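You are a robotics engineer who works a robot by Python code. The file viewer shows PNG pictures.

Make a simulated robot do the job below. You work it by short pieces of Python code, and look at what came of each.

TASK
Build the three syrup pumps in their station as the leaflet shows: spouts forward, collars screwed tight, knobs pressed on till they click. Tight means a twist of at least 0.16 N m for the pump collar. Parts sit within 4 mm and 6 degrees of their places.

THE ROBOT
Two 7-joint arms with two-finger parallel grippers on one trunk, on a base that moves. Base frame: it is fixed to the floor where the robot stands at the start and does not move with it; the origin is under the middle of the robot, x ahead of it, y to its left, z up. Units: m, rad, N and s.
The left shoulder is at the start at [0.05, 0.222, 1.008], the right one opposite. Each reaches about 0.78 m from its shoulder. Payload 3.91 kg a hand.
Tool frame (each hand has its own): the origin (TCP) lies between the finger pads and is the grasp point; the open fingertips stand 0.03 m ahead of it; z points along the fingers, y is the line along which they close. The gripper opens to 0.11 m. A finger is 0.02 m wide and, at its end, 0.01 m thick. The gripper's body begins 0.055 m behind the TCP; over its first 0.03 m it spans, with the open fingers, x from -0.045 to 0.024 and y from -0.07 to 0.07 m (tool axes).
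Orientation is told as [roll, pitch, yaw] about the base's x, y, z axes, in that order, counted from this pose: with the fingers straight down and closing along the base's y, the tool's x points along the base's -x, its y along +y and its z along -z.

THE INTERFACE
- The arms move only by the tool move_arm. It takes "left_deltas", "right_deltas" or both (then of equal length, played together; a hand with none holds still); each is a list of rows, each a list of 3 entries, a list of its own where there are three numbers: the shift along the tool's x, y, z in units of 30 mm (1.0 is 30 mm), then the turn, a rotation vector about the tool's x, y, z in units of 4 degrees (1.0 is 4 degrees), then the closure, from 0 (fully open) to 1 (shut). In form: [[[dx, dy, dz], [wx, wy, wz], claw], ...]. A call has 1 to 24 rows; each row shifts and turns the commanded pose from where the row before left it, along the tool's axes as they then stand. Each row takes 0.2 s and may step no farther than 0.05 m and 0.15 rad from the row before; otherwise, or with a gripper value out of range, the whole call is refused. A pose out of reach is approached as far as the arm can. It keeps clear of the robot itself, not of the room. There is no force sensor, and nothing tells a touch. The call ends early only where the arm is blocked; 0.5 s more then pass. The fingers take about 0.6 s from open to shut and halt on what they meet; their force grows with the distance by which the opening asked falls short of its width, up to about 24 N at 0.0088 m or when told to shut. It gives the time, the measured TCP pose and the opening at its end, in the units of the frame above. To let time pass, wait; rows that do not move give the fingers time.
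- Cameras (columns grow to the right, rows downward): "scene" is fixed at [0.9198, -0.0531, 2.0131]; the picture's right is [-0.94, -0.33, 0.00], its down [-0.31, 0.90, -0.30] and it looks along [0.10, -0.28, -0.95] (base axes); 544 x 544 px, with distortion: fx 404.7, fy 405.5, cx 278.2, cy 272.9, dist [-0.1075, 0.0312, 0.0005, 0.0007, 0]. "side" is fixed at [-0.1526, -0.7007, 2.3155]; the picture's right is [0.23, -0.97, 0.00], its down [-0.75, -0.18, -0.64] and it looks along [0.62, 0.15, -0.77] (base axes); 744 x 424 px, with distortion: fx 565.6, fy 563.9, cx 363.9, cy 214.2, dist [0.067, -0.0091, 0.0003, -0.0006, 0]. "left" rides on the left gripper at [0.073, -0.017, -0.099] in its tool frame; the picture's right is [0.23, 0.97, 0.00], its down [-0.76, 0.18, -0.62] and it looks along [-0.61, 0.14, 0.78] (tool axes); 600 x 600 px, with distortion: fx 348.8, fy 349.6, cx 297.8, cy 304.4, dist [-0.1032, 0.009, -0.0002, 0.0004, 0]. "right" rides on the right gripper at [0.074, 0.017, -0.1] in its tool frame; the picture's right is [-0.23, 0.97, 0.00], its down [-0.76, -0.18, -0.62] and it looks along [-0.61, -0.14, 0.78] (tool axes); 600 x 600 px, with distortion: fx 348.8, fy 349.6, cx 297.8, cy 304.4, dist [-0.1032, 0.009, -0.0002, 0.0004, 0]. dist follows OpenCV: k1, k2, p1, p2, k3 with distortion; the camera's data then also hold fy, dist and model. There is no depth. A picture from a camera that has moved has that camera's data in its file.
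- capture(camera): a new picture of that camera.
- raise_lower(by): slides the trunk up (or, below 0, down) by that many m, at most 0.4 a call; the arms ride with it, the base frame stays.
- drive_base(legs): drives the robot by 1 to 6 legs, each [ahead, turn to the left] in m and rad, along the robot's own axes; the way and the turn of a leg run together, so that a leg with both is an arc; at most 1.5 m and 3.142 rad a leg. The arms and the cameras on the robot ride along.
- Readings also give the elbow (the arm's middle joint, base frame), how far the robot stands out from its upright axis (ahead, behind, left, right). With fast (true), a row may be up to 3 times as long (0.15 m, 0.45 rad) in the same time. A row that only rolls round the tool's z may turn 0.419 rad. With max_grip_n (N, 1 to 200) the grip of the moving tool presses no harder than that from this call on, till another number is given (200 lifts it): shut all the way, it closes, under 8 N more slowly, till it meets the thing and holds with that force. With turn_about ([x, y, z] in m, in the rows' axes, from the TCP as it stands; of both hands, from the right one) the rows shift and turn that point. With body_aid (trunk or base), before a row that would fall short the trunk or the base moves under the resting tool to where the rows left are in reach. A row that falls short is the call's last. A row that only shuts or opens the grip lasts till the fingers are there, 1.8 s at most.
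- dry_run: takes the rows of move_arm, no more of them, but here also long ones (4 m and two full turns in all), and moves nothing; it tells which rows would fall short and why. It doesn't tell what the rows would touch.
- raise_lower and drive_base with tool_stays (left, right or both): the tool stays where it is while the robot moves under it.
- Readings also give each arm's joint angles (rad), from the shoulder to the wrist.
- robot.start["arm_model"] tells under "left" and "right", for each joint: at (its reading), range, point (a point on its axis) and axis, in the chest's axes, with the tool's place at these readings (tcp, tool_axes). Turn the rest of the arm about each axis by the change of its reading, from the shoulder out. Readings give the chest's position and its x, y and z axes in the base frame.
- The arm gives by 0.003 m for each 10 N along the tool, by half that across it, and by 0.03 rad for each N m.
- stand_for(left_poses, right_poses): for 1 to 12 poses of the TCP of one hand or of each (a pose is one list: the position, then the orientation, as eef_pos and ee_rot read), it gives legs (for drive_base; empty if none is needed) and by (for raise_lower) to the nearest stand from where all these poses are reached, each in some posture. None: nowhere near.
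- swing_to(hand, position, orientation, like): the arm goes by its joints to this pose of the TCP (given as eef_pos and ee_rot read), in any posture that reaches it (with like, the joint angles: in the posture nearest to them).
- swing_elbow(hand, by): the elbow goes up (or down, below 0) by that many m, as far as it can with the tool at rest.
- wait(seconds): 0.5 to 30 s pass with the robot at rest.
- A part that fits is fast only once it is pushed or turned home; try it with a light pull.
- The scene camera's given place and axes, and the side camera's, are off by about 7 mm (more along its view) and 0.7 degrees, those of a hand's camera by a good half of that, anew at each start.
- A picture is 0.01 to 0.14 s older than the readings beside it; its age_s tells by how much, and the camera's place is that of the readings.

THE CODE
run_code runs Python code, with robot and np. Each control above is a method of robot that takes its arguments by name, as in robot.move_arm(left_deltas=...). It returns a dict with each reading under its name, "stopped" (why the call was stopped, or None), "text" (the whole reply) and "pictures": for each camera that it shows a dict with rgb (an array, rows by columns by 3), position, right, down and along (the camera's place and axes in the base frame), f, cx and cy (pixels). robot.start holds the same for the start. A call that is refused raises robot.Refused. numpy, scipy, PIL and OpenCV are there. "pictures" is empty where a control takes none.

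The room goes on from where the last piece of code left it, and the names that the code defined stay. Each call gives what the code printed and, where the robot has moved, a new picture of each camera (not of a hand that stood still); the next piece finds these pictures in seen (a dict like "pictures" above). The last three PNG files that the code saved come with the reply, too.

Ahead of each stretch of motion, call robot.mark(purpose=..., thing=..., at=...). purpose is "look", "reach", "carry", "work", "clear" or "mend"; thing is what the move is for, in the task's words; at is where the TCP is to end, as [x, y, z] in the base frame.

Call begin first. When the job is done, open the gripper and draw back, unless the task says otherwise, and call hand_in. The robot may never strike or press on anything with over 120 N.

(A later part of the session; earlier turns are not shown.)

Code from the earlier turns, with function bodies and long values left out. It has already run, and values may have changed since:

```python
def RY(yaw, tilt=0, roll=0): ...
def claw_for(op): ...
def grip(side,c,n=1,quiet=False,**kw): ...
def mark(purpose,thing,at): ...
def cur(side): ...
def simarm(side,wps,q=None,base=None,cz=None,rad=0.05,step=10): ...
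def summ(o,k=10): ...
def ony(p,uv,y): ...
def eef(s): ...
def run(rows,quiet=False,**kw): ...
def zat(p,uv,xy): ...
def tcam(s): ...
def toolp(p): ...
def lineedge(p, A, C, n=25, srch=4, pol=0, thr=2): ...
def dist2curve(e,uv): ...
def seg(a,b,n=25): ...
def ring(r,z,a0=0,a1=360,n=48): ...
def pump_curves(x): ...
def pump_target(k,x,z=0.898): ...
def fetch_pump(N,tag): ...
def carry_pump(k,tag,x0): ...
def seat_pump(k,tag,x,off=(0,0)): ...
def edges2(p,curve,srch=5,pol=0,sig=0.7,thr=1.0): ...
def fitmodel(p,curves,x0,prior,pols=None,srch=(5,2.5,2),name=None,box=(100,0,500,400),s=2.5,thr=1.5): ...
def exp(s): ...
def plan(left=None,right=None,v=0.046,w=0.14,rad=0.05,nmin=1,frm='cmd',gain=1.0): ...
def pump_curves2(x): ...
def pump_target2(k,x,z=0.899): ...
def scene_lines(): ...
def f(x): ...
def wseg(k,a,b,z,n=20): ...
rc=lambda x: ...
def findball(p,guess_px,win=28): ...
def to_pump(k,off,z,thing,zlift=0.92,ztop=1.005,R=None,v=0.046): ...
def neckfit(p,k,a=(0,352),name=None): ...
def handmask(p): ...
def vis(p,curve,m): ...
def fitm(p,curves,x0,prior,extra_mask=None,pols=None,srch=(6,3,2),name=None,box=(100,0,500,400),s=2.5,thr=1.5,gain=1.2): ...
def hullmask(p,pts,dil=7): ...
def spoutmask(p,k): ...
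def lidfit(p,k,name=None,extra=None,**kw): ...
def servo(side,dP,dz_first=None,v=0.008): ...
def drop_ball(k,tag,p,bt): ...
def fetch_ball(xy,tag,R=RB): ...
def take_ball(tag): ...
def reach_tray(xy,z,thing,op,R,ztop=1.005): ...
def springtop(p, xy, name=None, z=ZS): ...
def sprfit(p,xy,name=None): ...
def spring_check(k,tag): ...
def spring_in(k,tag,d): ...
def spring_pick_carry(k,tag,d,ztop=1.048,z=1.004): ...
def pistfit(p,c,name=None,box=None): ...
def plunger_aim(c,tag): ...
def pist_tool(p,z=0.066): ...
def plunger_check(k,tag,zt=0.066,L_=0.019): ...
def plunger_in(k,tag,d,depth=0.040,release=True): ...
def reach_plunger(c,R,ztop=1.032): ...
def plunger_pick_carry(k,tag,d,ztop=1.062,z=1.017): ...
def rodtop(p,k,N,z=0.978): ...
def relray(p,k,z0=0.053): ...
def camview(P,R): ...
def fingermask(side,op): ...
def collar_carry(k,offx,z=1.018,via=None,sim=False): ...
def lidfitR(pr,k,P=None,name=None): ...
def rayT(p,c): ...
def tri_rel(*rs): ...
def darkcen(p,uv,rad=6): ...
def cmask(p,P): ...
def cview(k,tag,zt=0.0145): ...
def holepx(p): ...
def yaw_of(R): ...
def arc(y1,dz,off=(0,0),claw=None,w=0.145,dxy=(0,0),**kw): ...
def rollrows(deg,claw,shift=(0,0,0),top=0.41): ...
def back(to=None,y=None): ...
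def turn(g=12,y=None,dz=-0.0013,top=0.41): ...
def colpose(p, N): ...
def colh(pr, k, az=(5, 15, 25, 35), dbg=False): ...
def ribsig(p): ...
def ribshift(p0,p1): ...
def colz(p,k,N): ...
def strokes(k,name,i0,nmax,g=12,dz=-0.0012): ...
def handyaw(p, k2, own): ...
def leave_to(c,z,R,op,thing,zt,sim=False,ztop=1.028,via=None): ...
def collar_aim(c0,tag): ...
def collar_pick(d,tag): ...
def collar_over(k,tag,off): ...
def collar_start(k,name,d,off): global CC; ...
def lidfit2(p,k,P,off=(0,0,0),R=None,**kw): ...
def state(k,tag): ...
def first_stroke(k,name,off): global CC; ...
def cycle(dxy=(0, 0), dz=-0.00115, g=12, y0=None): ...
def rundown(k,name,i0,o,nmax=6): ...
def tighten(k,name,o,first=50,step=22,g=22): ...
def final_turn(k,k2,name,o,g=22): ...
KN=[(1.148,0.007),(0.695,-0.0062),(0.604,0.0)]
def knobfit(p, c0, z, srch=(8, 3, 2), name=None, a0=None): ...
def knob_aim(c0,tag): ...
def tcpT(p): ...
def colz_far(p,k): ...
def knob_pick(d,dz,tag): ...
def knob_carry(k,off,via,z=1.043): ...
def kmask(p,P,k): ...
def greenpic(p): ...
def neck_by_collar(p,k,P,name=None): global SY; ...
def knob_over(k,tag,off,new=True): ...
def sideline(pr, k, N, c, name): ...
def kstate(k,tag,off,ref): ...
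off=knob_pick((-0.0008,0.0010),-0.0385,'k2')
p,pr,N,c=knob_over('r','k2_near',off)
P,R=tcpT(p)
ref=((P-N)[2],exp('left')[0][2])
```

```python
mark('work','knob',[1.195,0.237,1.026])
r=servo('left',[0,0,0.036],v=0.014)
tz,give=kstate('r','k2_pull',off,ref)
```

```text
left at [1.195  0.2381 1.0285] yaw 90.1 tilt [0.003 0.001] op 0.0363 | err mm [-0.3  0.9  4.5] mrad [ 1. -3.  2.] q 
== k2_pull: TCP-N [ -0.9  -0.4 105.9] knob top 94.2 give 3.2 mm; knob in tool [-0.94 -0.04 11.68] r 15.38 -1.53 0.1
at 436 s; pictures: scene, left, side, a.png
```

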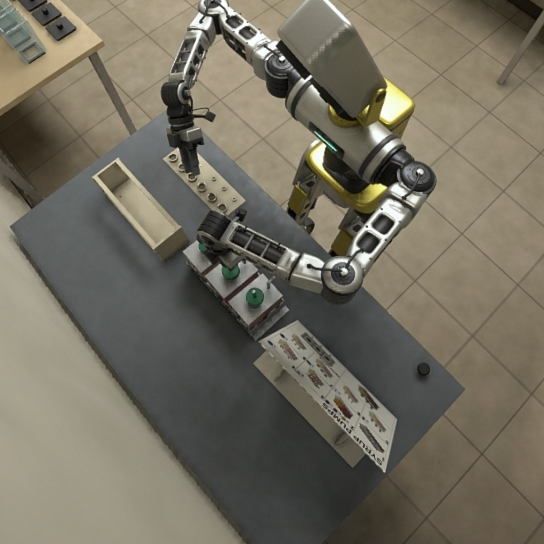

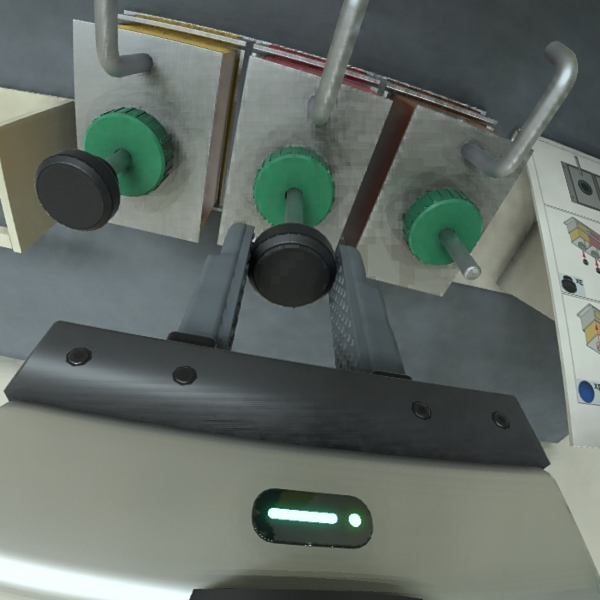

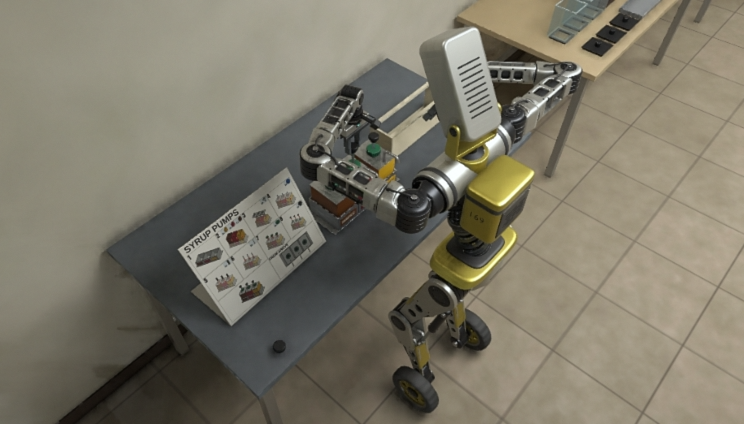

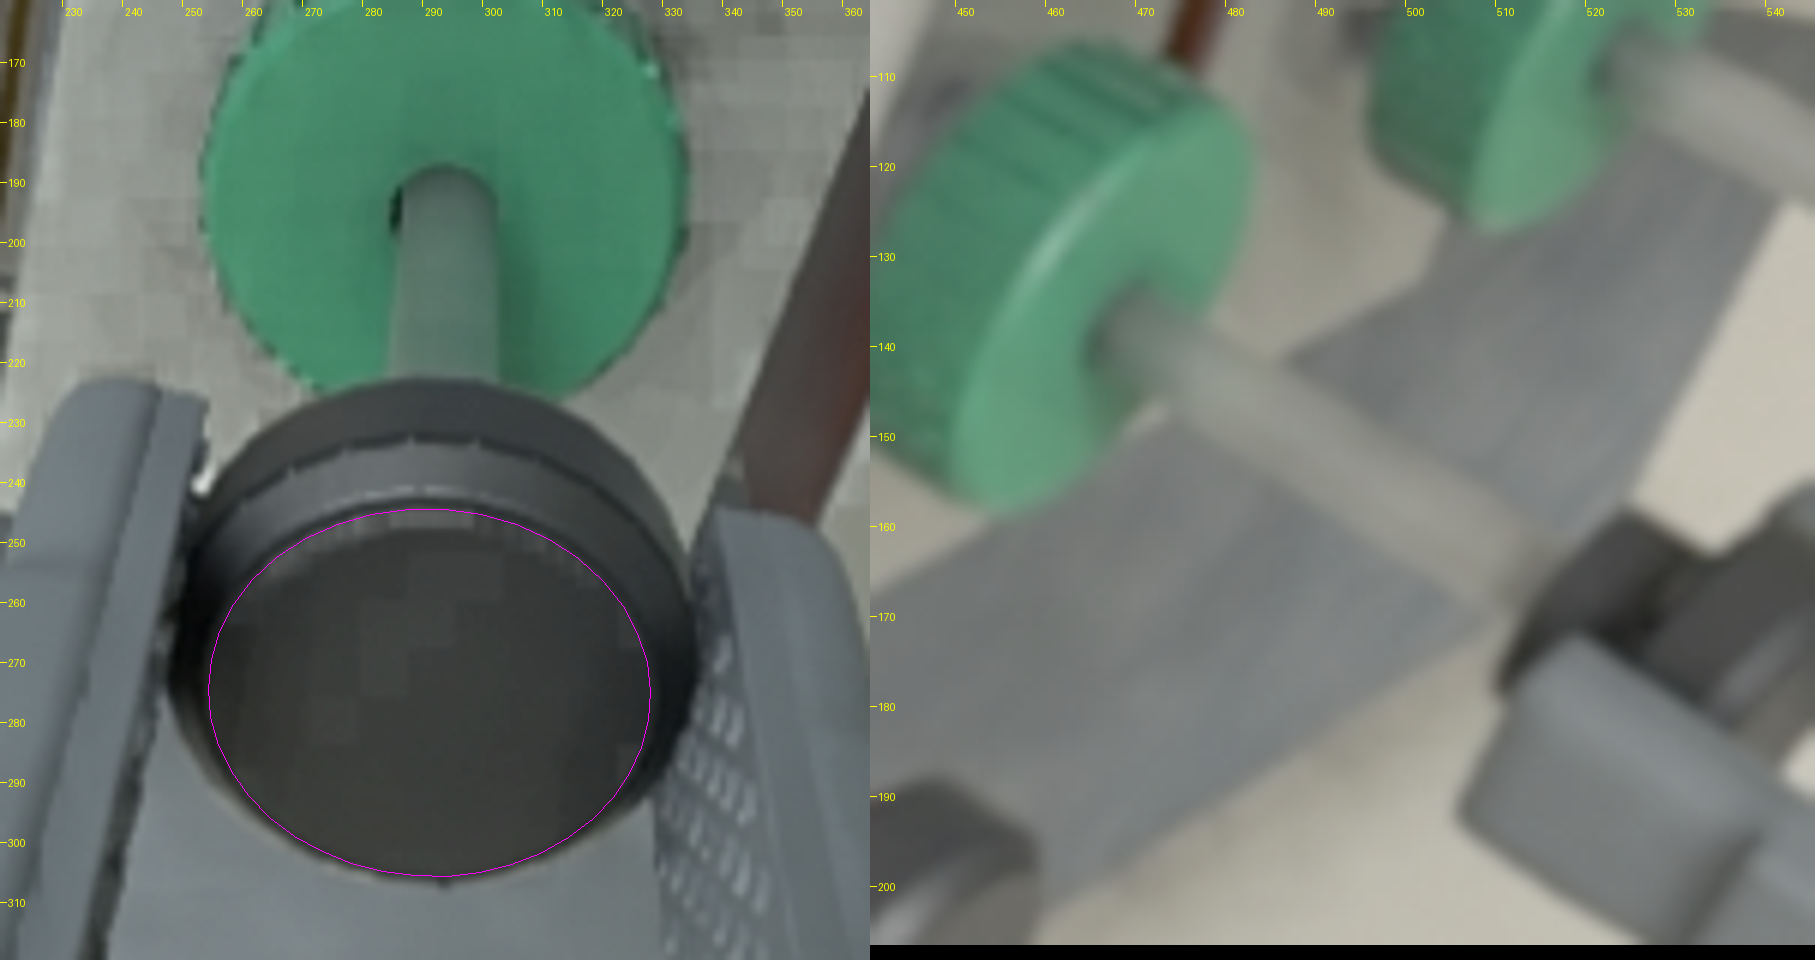

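```python
r=servo('left',[0,-0.0003,-0.0255],v=0.014)
tz,give=kstate('r','k2_back',off,ref)
summ(simarm('left',[([1.195,0.237,1.045],None),([1.04,0.135,1.045],RY(85)),([0.90,0.075,0.96],RY(80)),([KN[2][0],KN[2][1]+0.004,0.88],RY(80)),([*KN[2],0.835],RY(80))],step=20,rad=0.05),5)
```

```text
left at [1.1946 0.2363 1.003 ] yaw 90.1 tilt [0.003 0.001] op 0.0363 | err mm [-0.7 -0.6  4.5] mrad [ 1. -3.  2.] q 
== k2_back: TCP-N [-0.7 -1.1 80. ] knob top 68.3 give 2.8 mm; knob in tool [ 0.62 -0.25 11.68] r 15.77 -1.58 0.11
[1.194  0.2376 1.003 ] elb [0.9264 0.1288 1.2035] leaf 0.237 q [ 1.59  0.24 -1.62  1.48  1.6  -1.53  1.26]  
[1.1945 0.2373 1.024 ] elb [0.9267 0.1285 1.2139] leaf 0.248 q [ 1.63  0.24 -1.59  1.48  1.62 -1.57  1.26]  
[1.1773 0.2254 1.0424] elb [0.9068 0.1241 1.2232] leaf 0.258 q [ 1.66  0.31 -1.57  1.57  1.65 -1.6   1.29]  
[1.1175 0.186  1.045 ] elb [0.8417 0.101  1.2236] leaf 0.268 q [ 1.67  0.54 -1.56  1.86  1.67 -1.6   1.3 ]  
[1.0417 0.1383 1.0393] elb [0.7672 0.0496 1.2177] leaf 0.283 q [ 1.66  0.85 -1.56  2.15  1.67 -1.6   1.24]  
[0.97   0.105  1.0025] elb [ 0.711  -0.0223  1.1998] leaf 0.275 q [ 1.59  1.16 -1.61  2.32  1.56 -1.55  1.05]  
[0.8856 0.0725 0.9578] elb [ 0.6775 -0.1224  1.1925] leaf 0.278 q [ 1.49  1.51 -1.7   2.37  1.41 -1.43  0.71]  
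[0.752  0.0395 0.92  ] elb [ 0.68   -0.2239  1.2036] leaf 0.286 q [ 1.42  1.85 -1.78  2.15  1.41 -1.25  0.16]  
[0.6311 0.0104 0.886 ] elb [ 0.6842 -0.2419  1.2058] leaf 0.292 q [ 1.4   1.91 -1.88  1.76  1.54 -1.11 -0.3 ]  
[0.604  0.002  0.8575] elb [ 0.6811 -0.2292  1.2021] leaf 0.285 q [ 1.4   1.87 -1.97  1.62  1.6  -1.   -0.41]  
[0.604 0.    0.835] elb [ 0.6787 -0.2176  1.1994] leaf 0.275 q [ 1.39  1.82 -2.05  1.58  1.62 -0.92 -0.42]
at 437 s; pictures: scene, left, side, a.png
```

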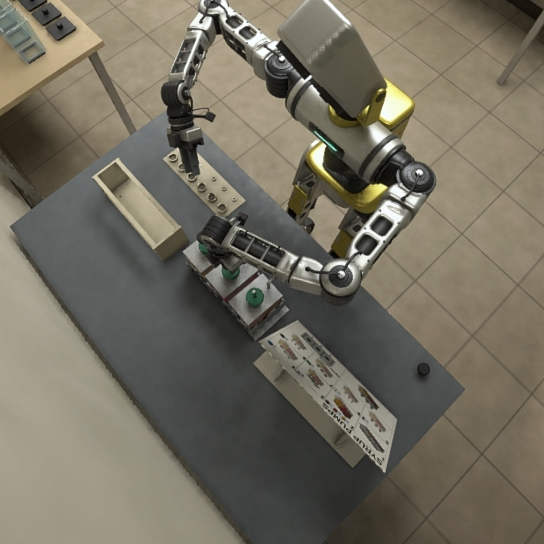

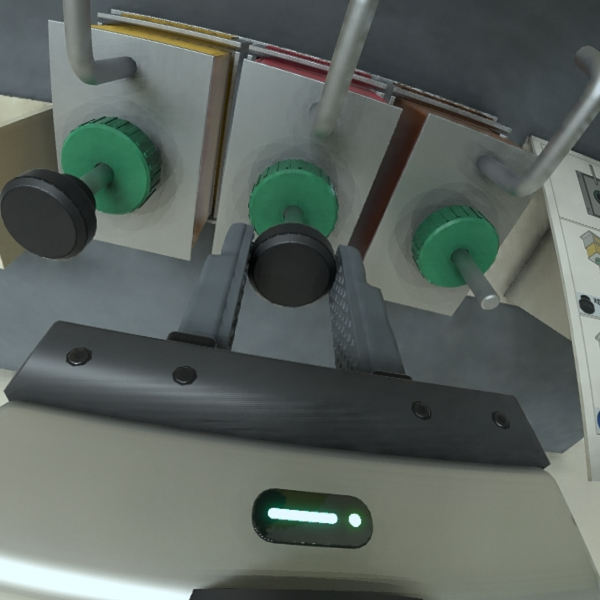

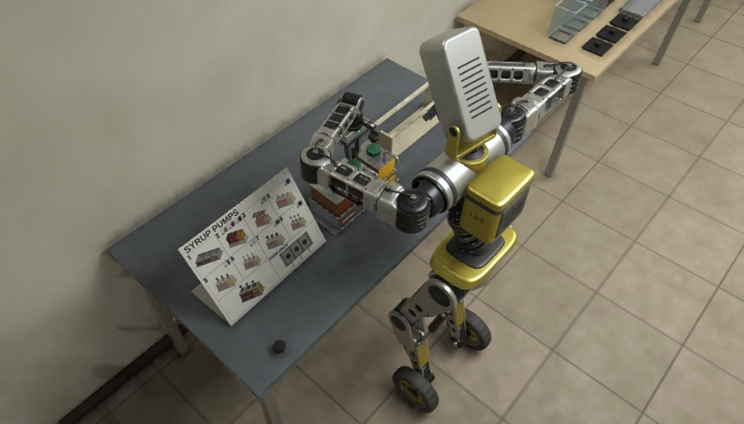

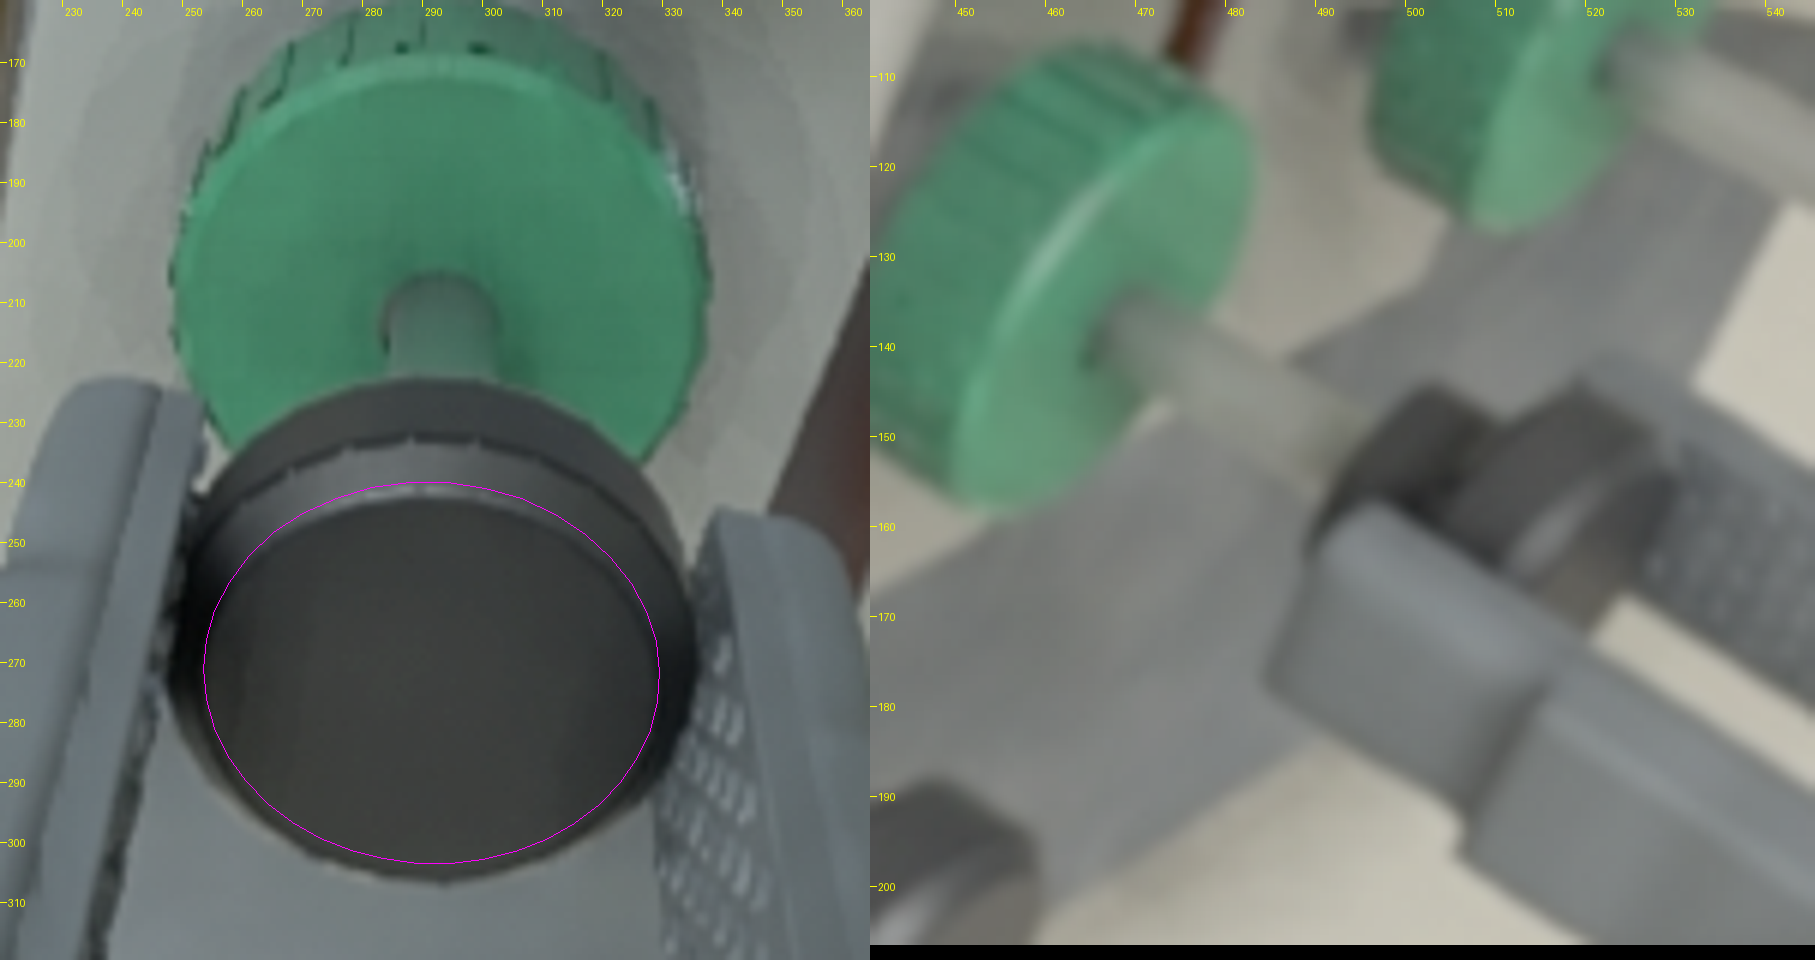

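```python
mark('clear','knob',[1.195,0.237,1.045])
grip('left',claw_for(0.058))
leave_to(KN[2],0.835,RY(80),0.06,'knob',0.799,ztop=1.043,via=[([1.04,0.135,1.033],RY(85)),([0.90,0.075,0.958],RY(80))])
d=knob_aim(KN[2],'k3')
```

```text
left at [1.1946 0.2362 1.0028] yaw 90.1 tilt [0.002 0.002] op 0.0585 | err mm [-0.8 -0.7  4.3] mrad [ 2. -2.  2.] q [1.592, 0.243, -1.616, 1.477, 1.593, -1.531, 1.258]
left at [ 0.6026 -0.0035  0.8384] yaw 80.2 tilt [ 0.0028 -0.0015] op 0.0602 | err mm [-1.4 -3.5  3.4] mrad [-2. -3.  3.] q [1.438, 1.848, -2.059, 1.592, 1.604, -0.955, -0.428]
[ 0.6039 -0.0008  0.787 ] 0.018372479944286847 0.08478876052158899 67
[0.6038 0.0013 0.787 ] 0.01517572646055407 0.11092380264454693 57 diff [  1.6   3.9 -51.4]
at 442 s; pictures: scene, left, side, a.png
```

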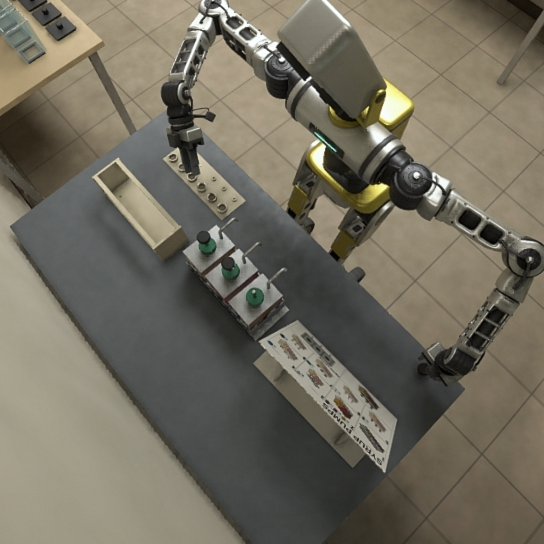

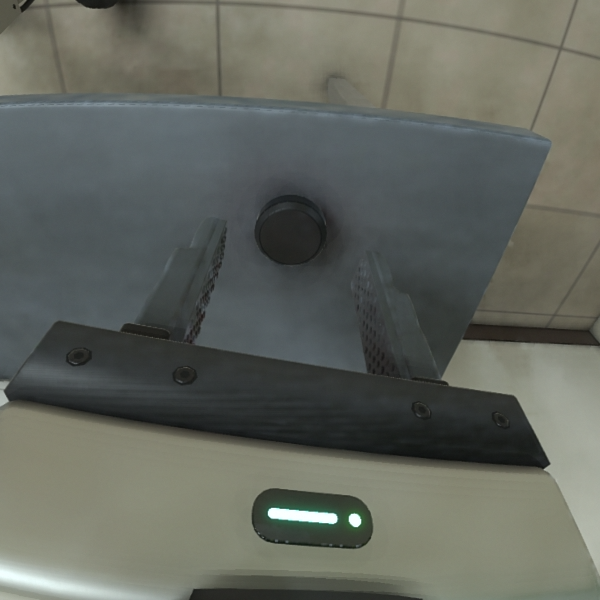

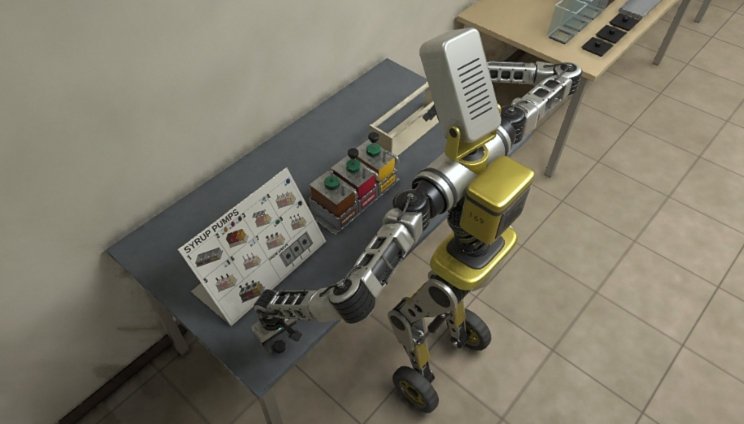

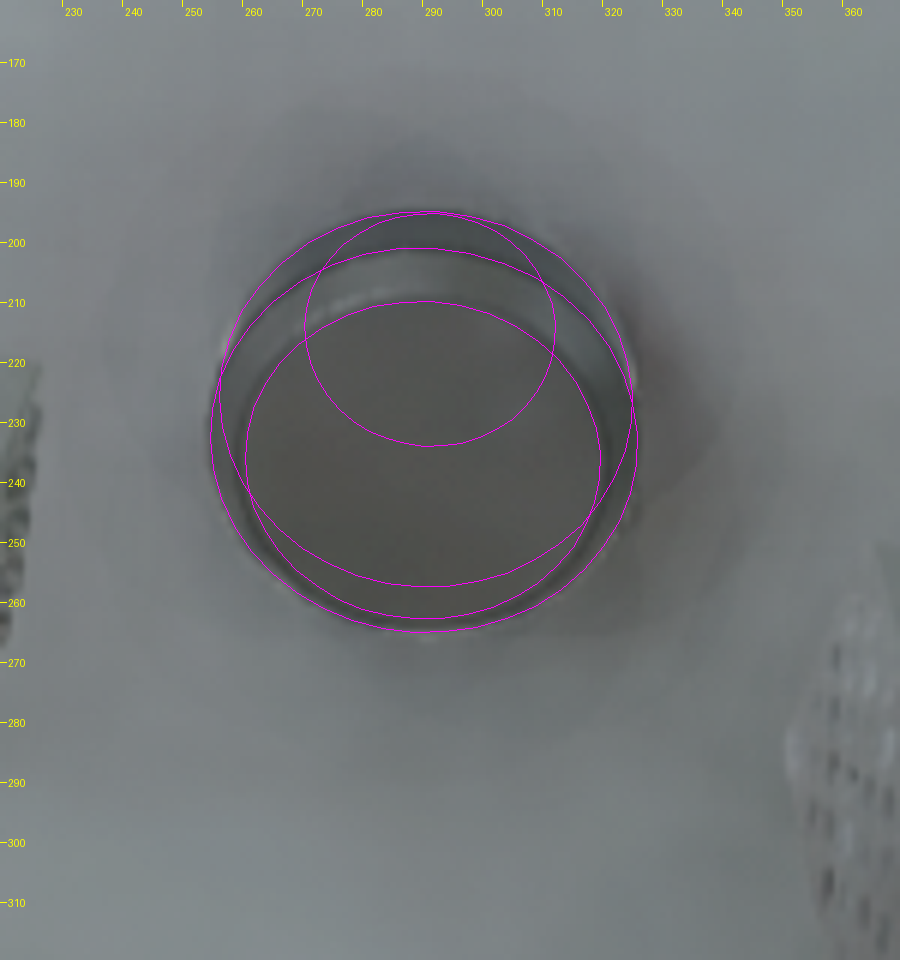

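```python
off=knob_pick((0.0009,0.0022),-0.0395,'k3')
print(eef('left')[0],cur('left')[0],exp('left')[0])
```

```text
left at [ 0.6045 -0.0003  0.7988] yaw 80.2 tilt [ 0.0028 -0.0015] op 0.0602 | err mm [-0.4 -2.5  3.3] mrad [-2. -3.  3.] q 
left at [ 0.6044 -0.0006  0.7986] yaw 80.3 tilt [0.0041 0.0003] op 0.0366 | err mm [-0.5 -2.8  3.1] mrad [ 0. -4.  5.] q [1.4, 1.735, -2.19, 1.504, 1.681, -0.789, -0.435]
top r 0.015248094141672889 0.12506385048800978 off tool [-2.0064 -0.0304 11.4848]
[ 0.6044 -0.0006  0.7986] [0.6051 0.     0.7984] [0.6049 0.0022 0.7955]
at 444 s; pictures: scene, left, side, a.png
```

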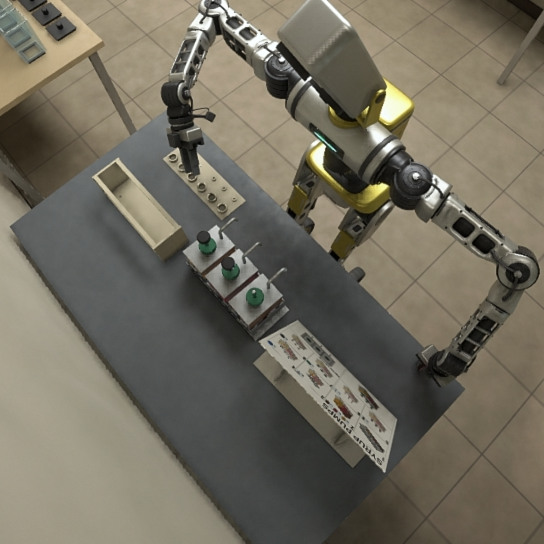

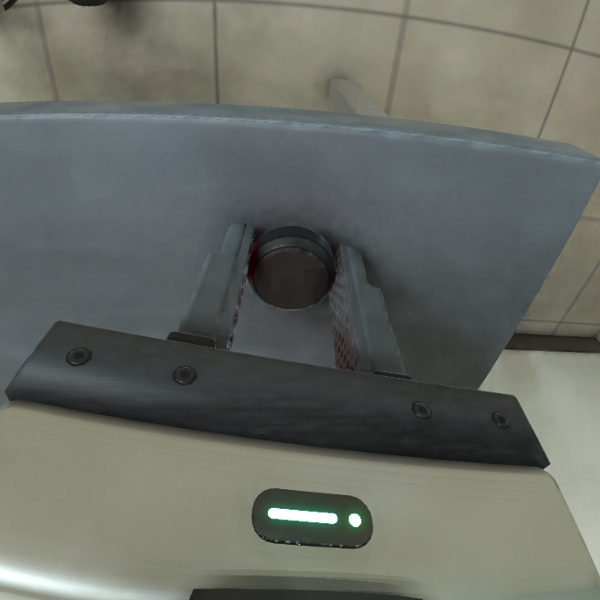

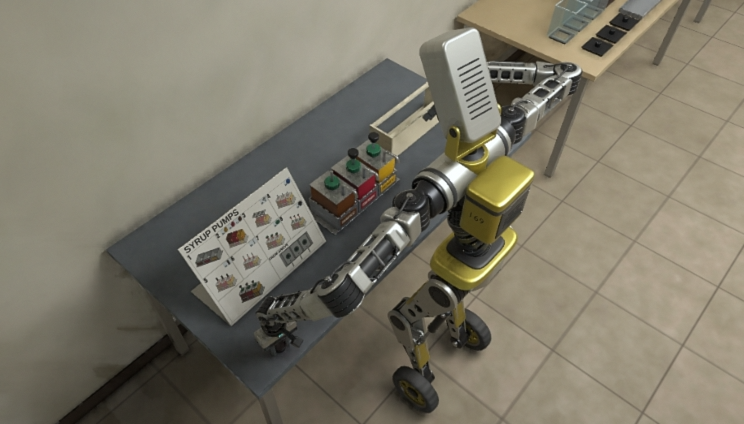

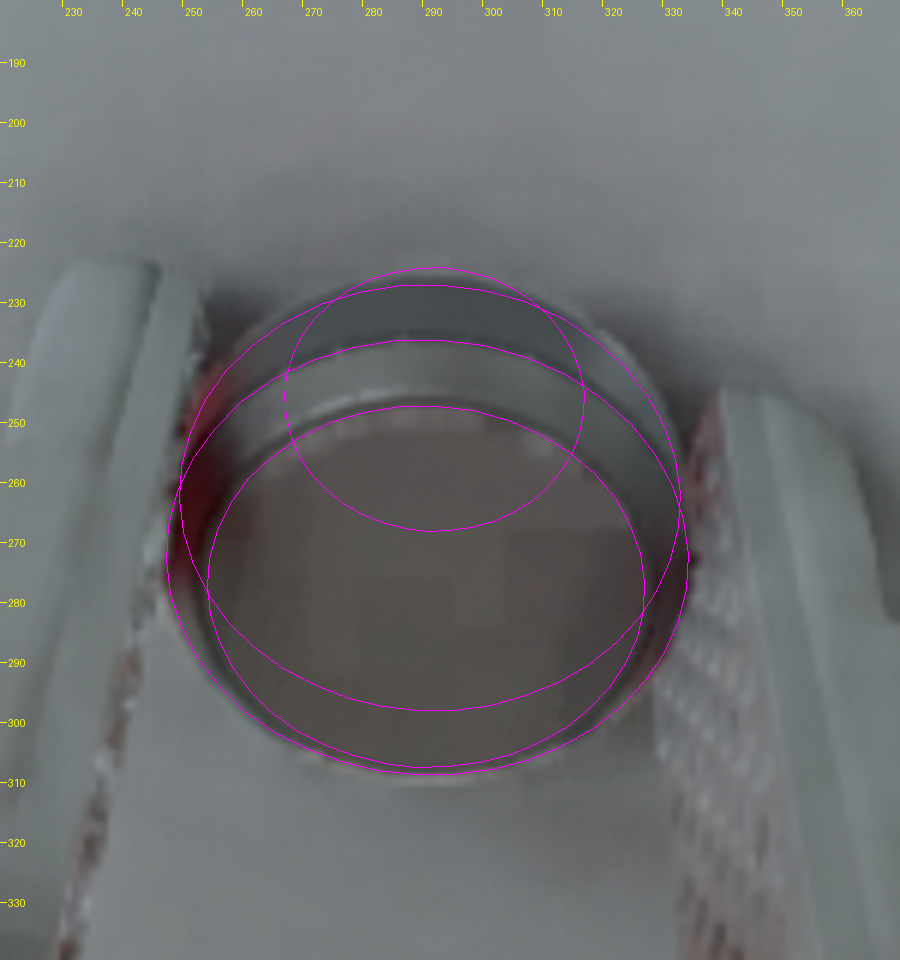

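```python
off=np.array([-0.0018,-0.00005,0.0115])
knob_carry('b',off,[([0.90,0.075,0.96],RY(85)),([1.0,0.16,1.042],RY(90))],z=1.036)
p,pr,N,c=knob_over('b','k3_above',off)
P,R=tcpT(p);print('by off',((P+R@off-N)*1e3).round(1))
```

```text
left at [1.0919 0.2389 1.0396] yaw 90.0 tilt [0. 0.] op 0.0366 | err mm [-0.5  0.5  3.6] mrad [ 0. -0.  1.] q [1.662, 0.553, -1.587, 1.67, 1.651, -1.593, 1.14]
N [1.0902 0.2405 0.9225] -1.6 0.1 by collar [1.0905 0.2399] knob top-N [  1.6   0.5 105.8] in tool [-2.11  0.01 11.5 ]
by off [  1.6   0.2 105.8]
at 448 s; pictures: scene, left, side, b.png, a.png
```

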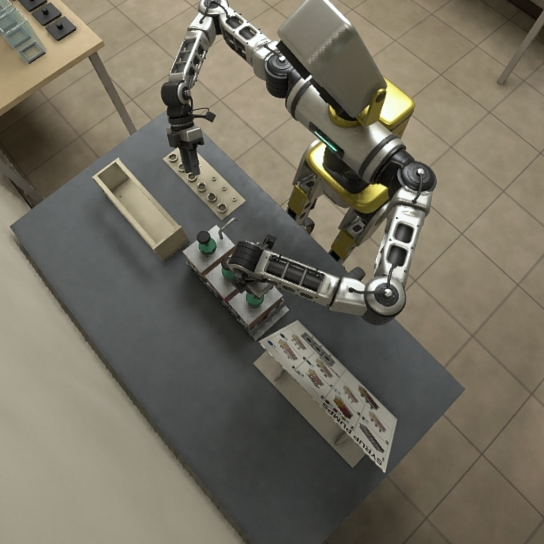

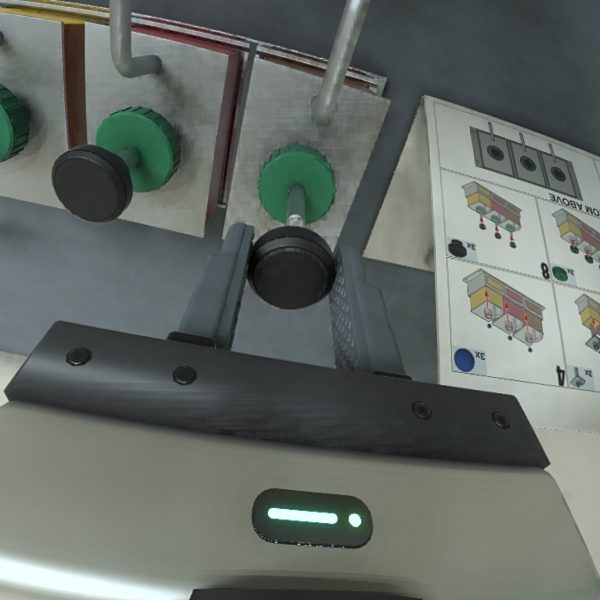

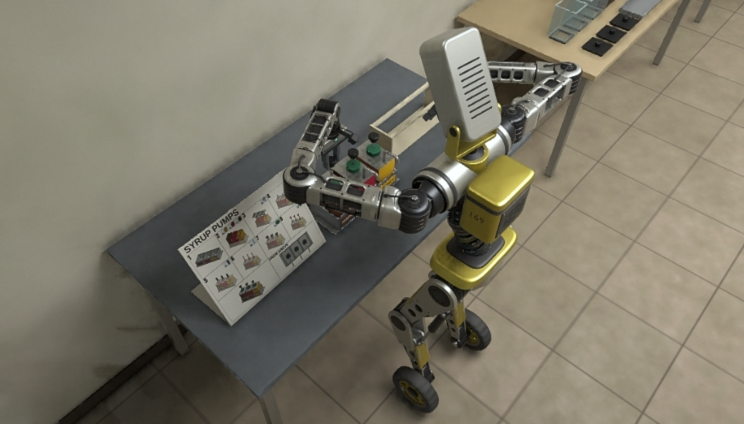

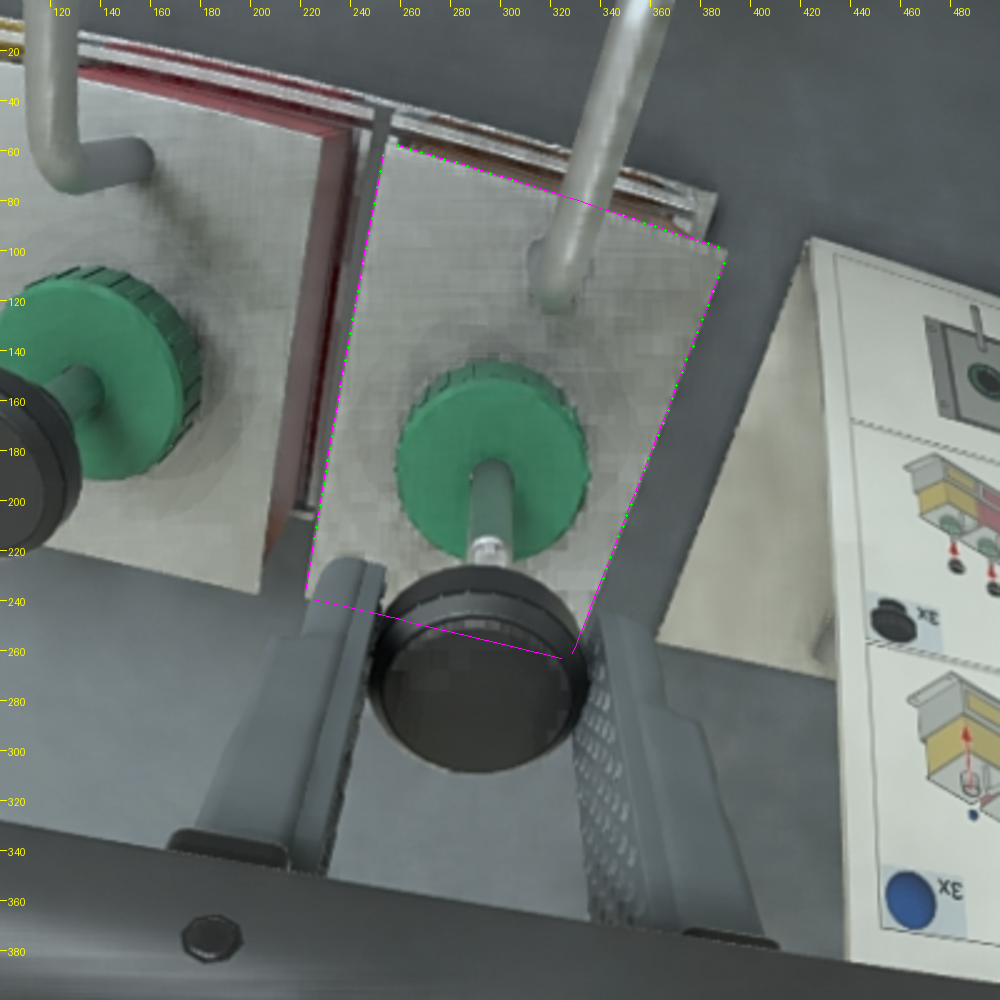

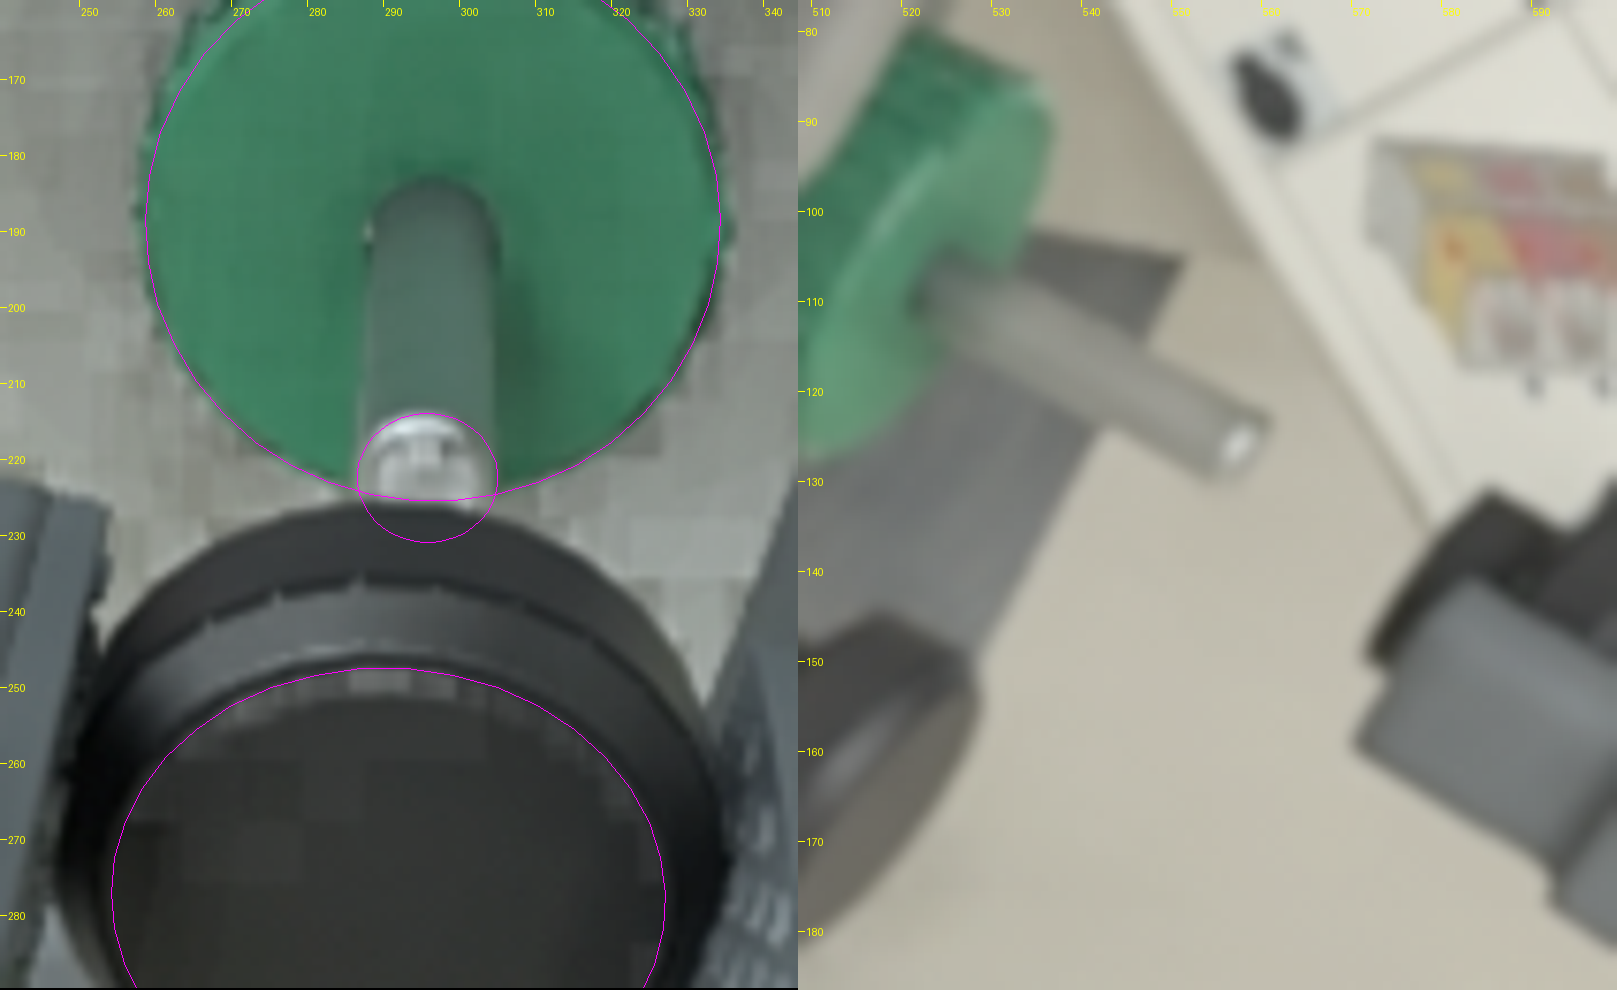

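```python
servo('left',[-0.001,0.0004,-0.022],v=0.014)
p,pr,N,c=knob_over('b','k3_near',off)
P,R=tcpT(p);print('by off',((P+R@off-N)*1e3).round(1))
```

```text
left at [1.0907 0.2381 1.0179] yaw 90.0 tilt [0. 0.] op 0.0366 | err mm [-0.7 -0.7  3.9] mrad [ 0. -0.  1.] q 
N [1.091  0.2394 0.922 ] -1.63 0.1 by collar [1.0913 0.2386] knob top-N [ 0.8  1.8 83.5] in tool [-2.15 -0.02 11.5 ]
by off [ 0.8  1.5 83.5]
at 448 s; pictures: scene, left, side, b.png, a.png
```

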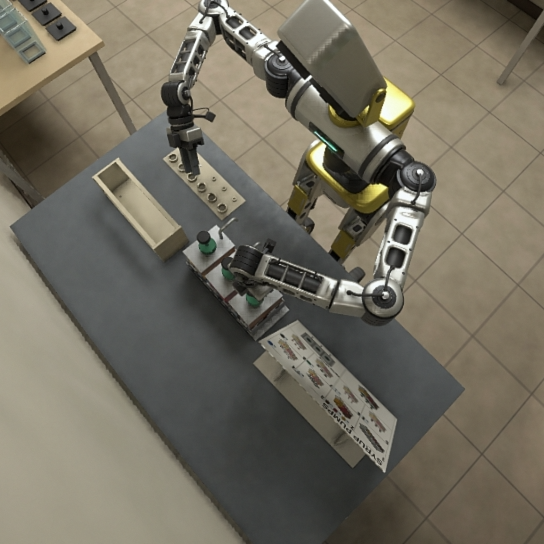

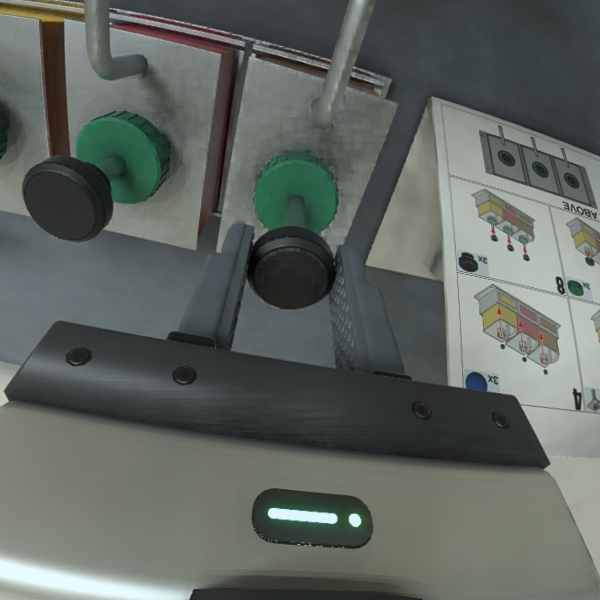

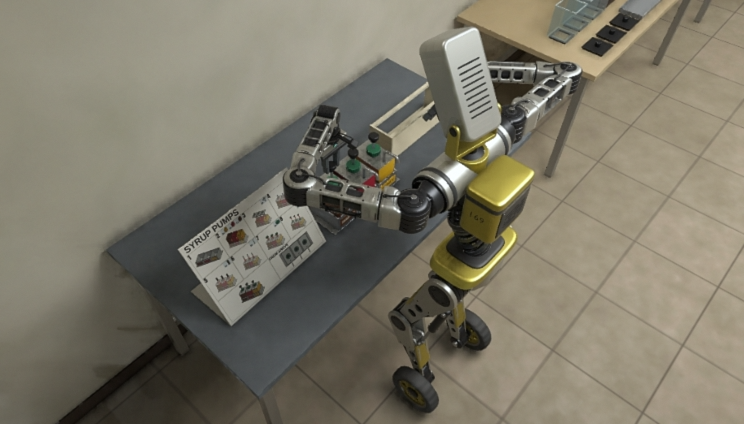

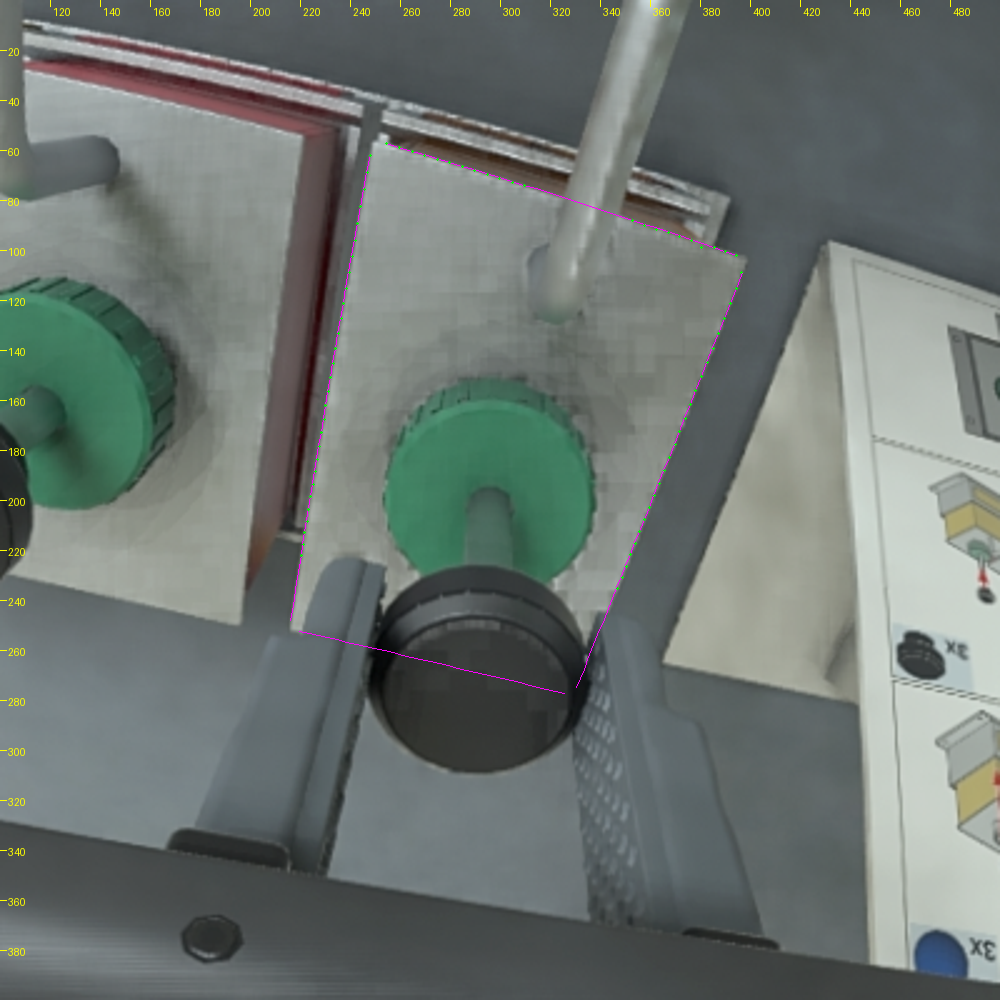

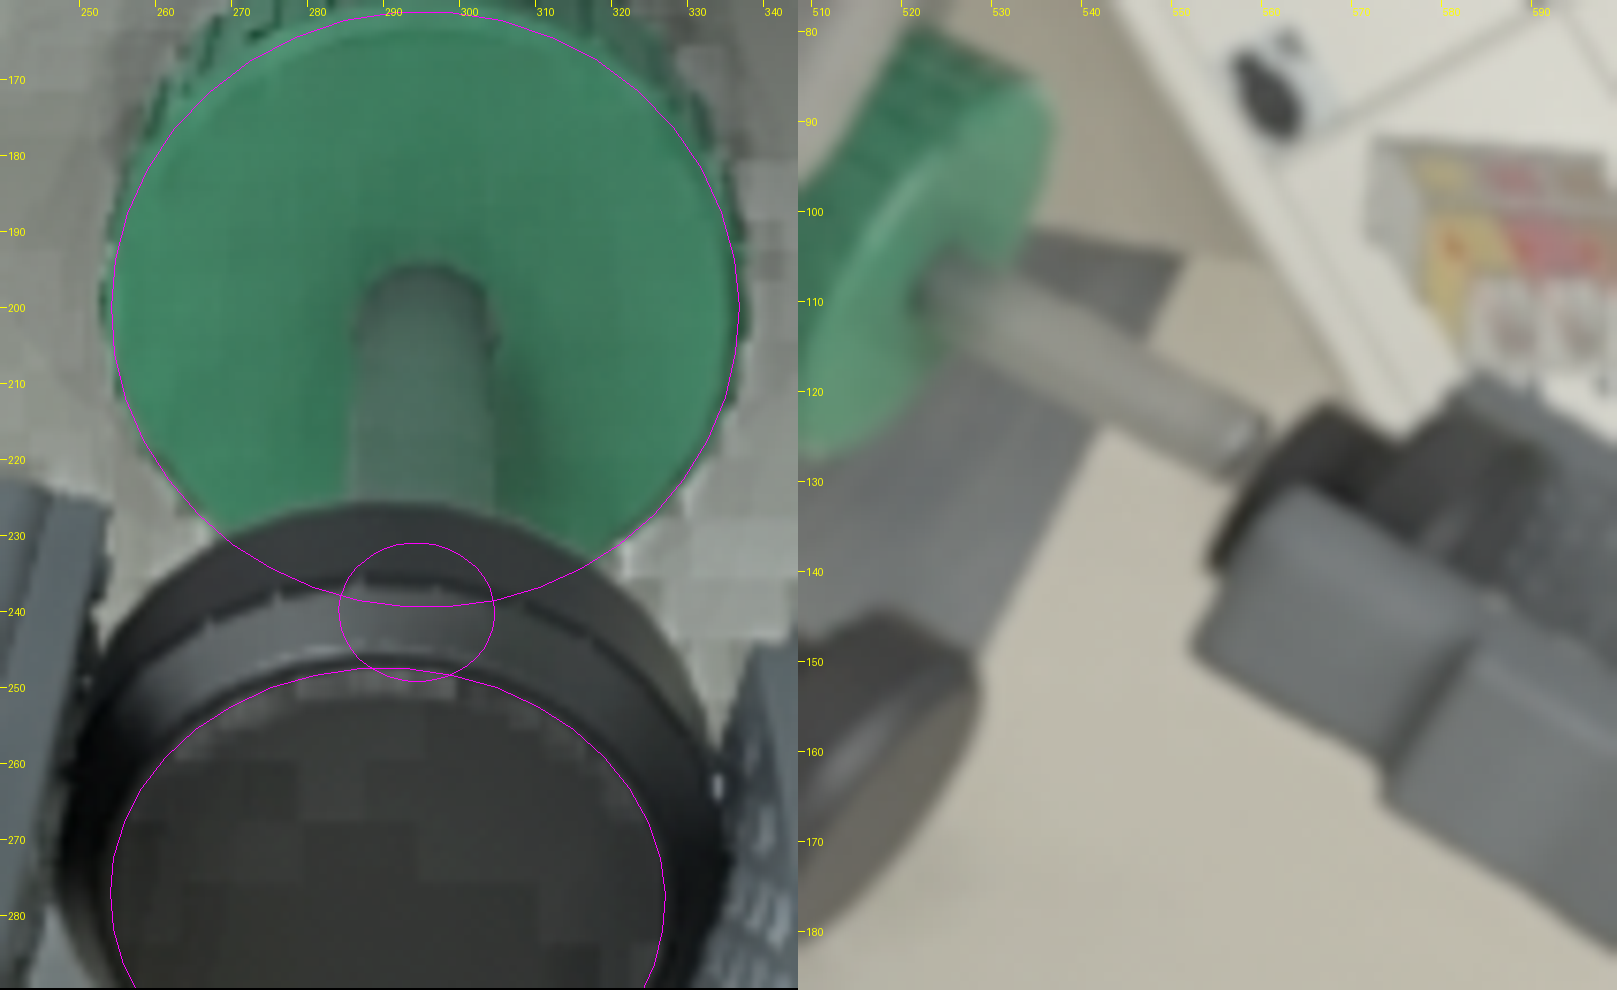

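```python
servo('left',[-0.0007,-0.0016,-0.002],v=0.005)
p,pr,N,c=knob_over('b','k3_near2',off)
P,R=tcpT(p);print('by off',((P+R@off-N)*1e3).round(1))
```

```text
left at [1.0898 0.2373 1.0161] yaw 90.0 tilt [-0.     0.002] op 0.0366 | err mm [-1.   0.1  4.1] mrad [2. 0. 1.] q 
N [1.0908 0.241  0.9223] -1.61 0.12 by collar [1.0911 0.2402] knob top-N [-0.7 -0.  81.3] in tool [-2.07 -0.01 11.5 ]
by off [-0.7 -0.3 81.3]
at 449 s; pictures: scene, side, b.png, a.png
```

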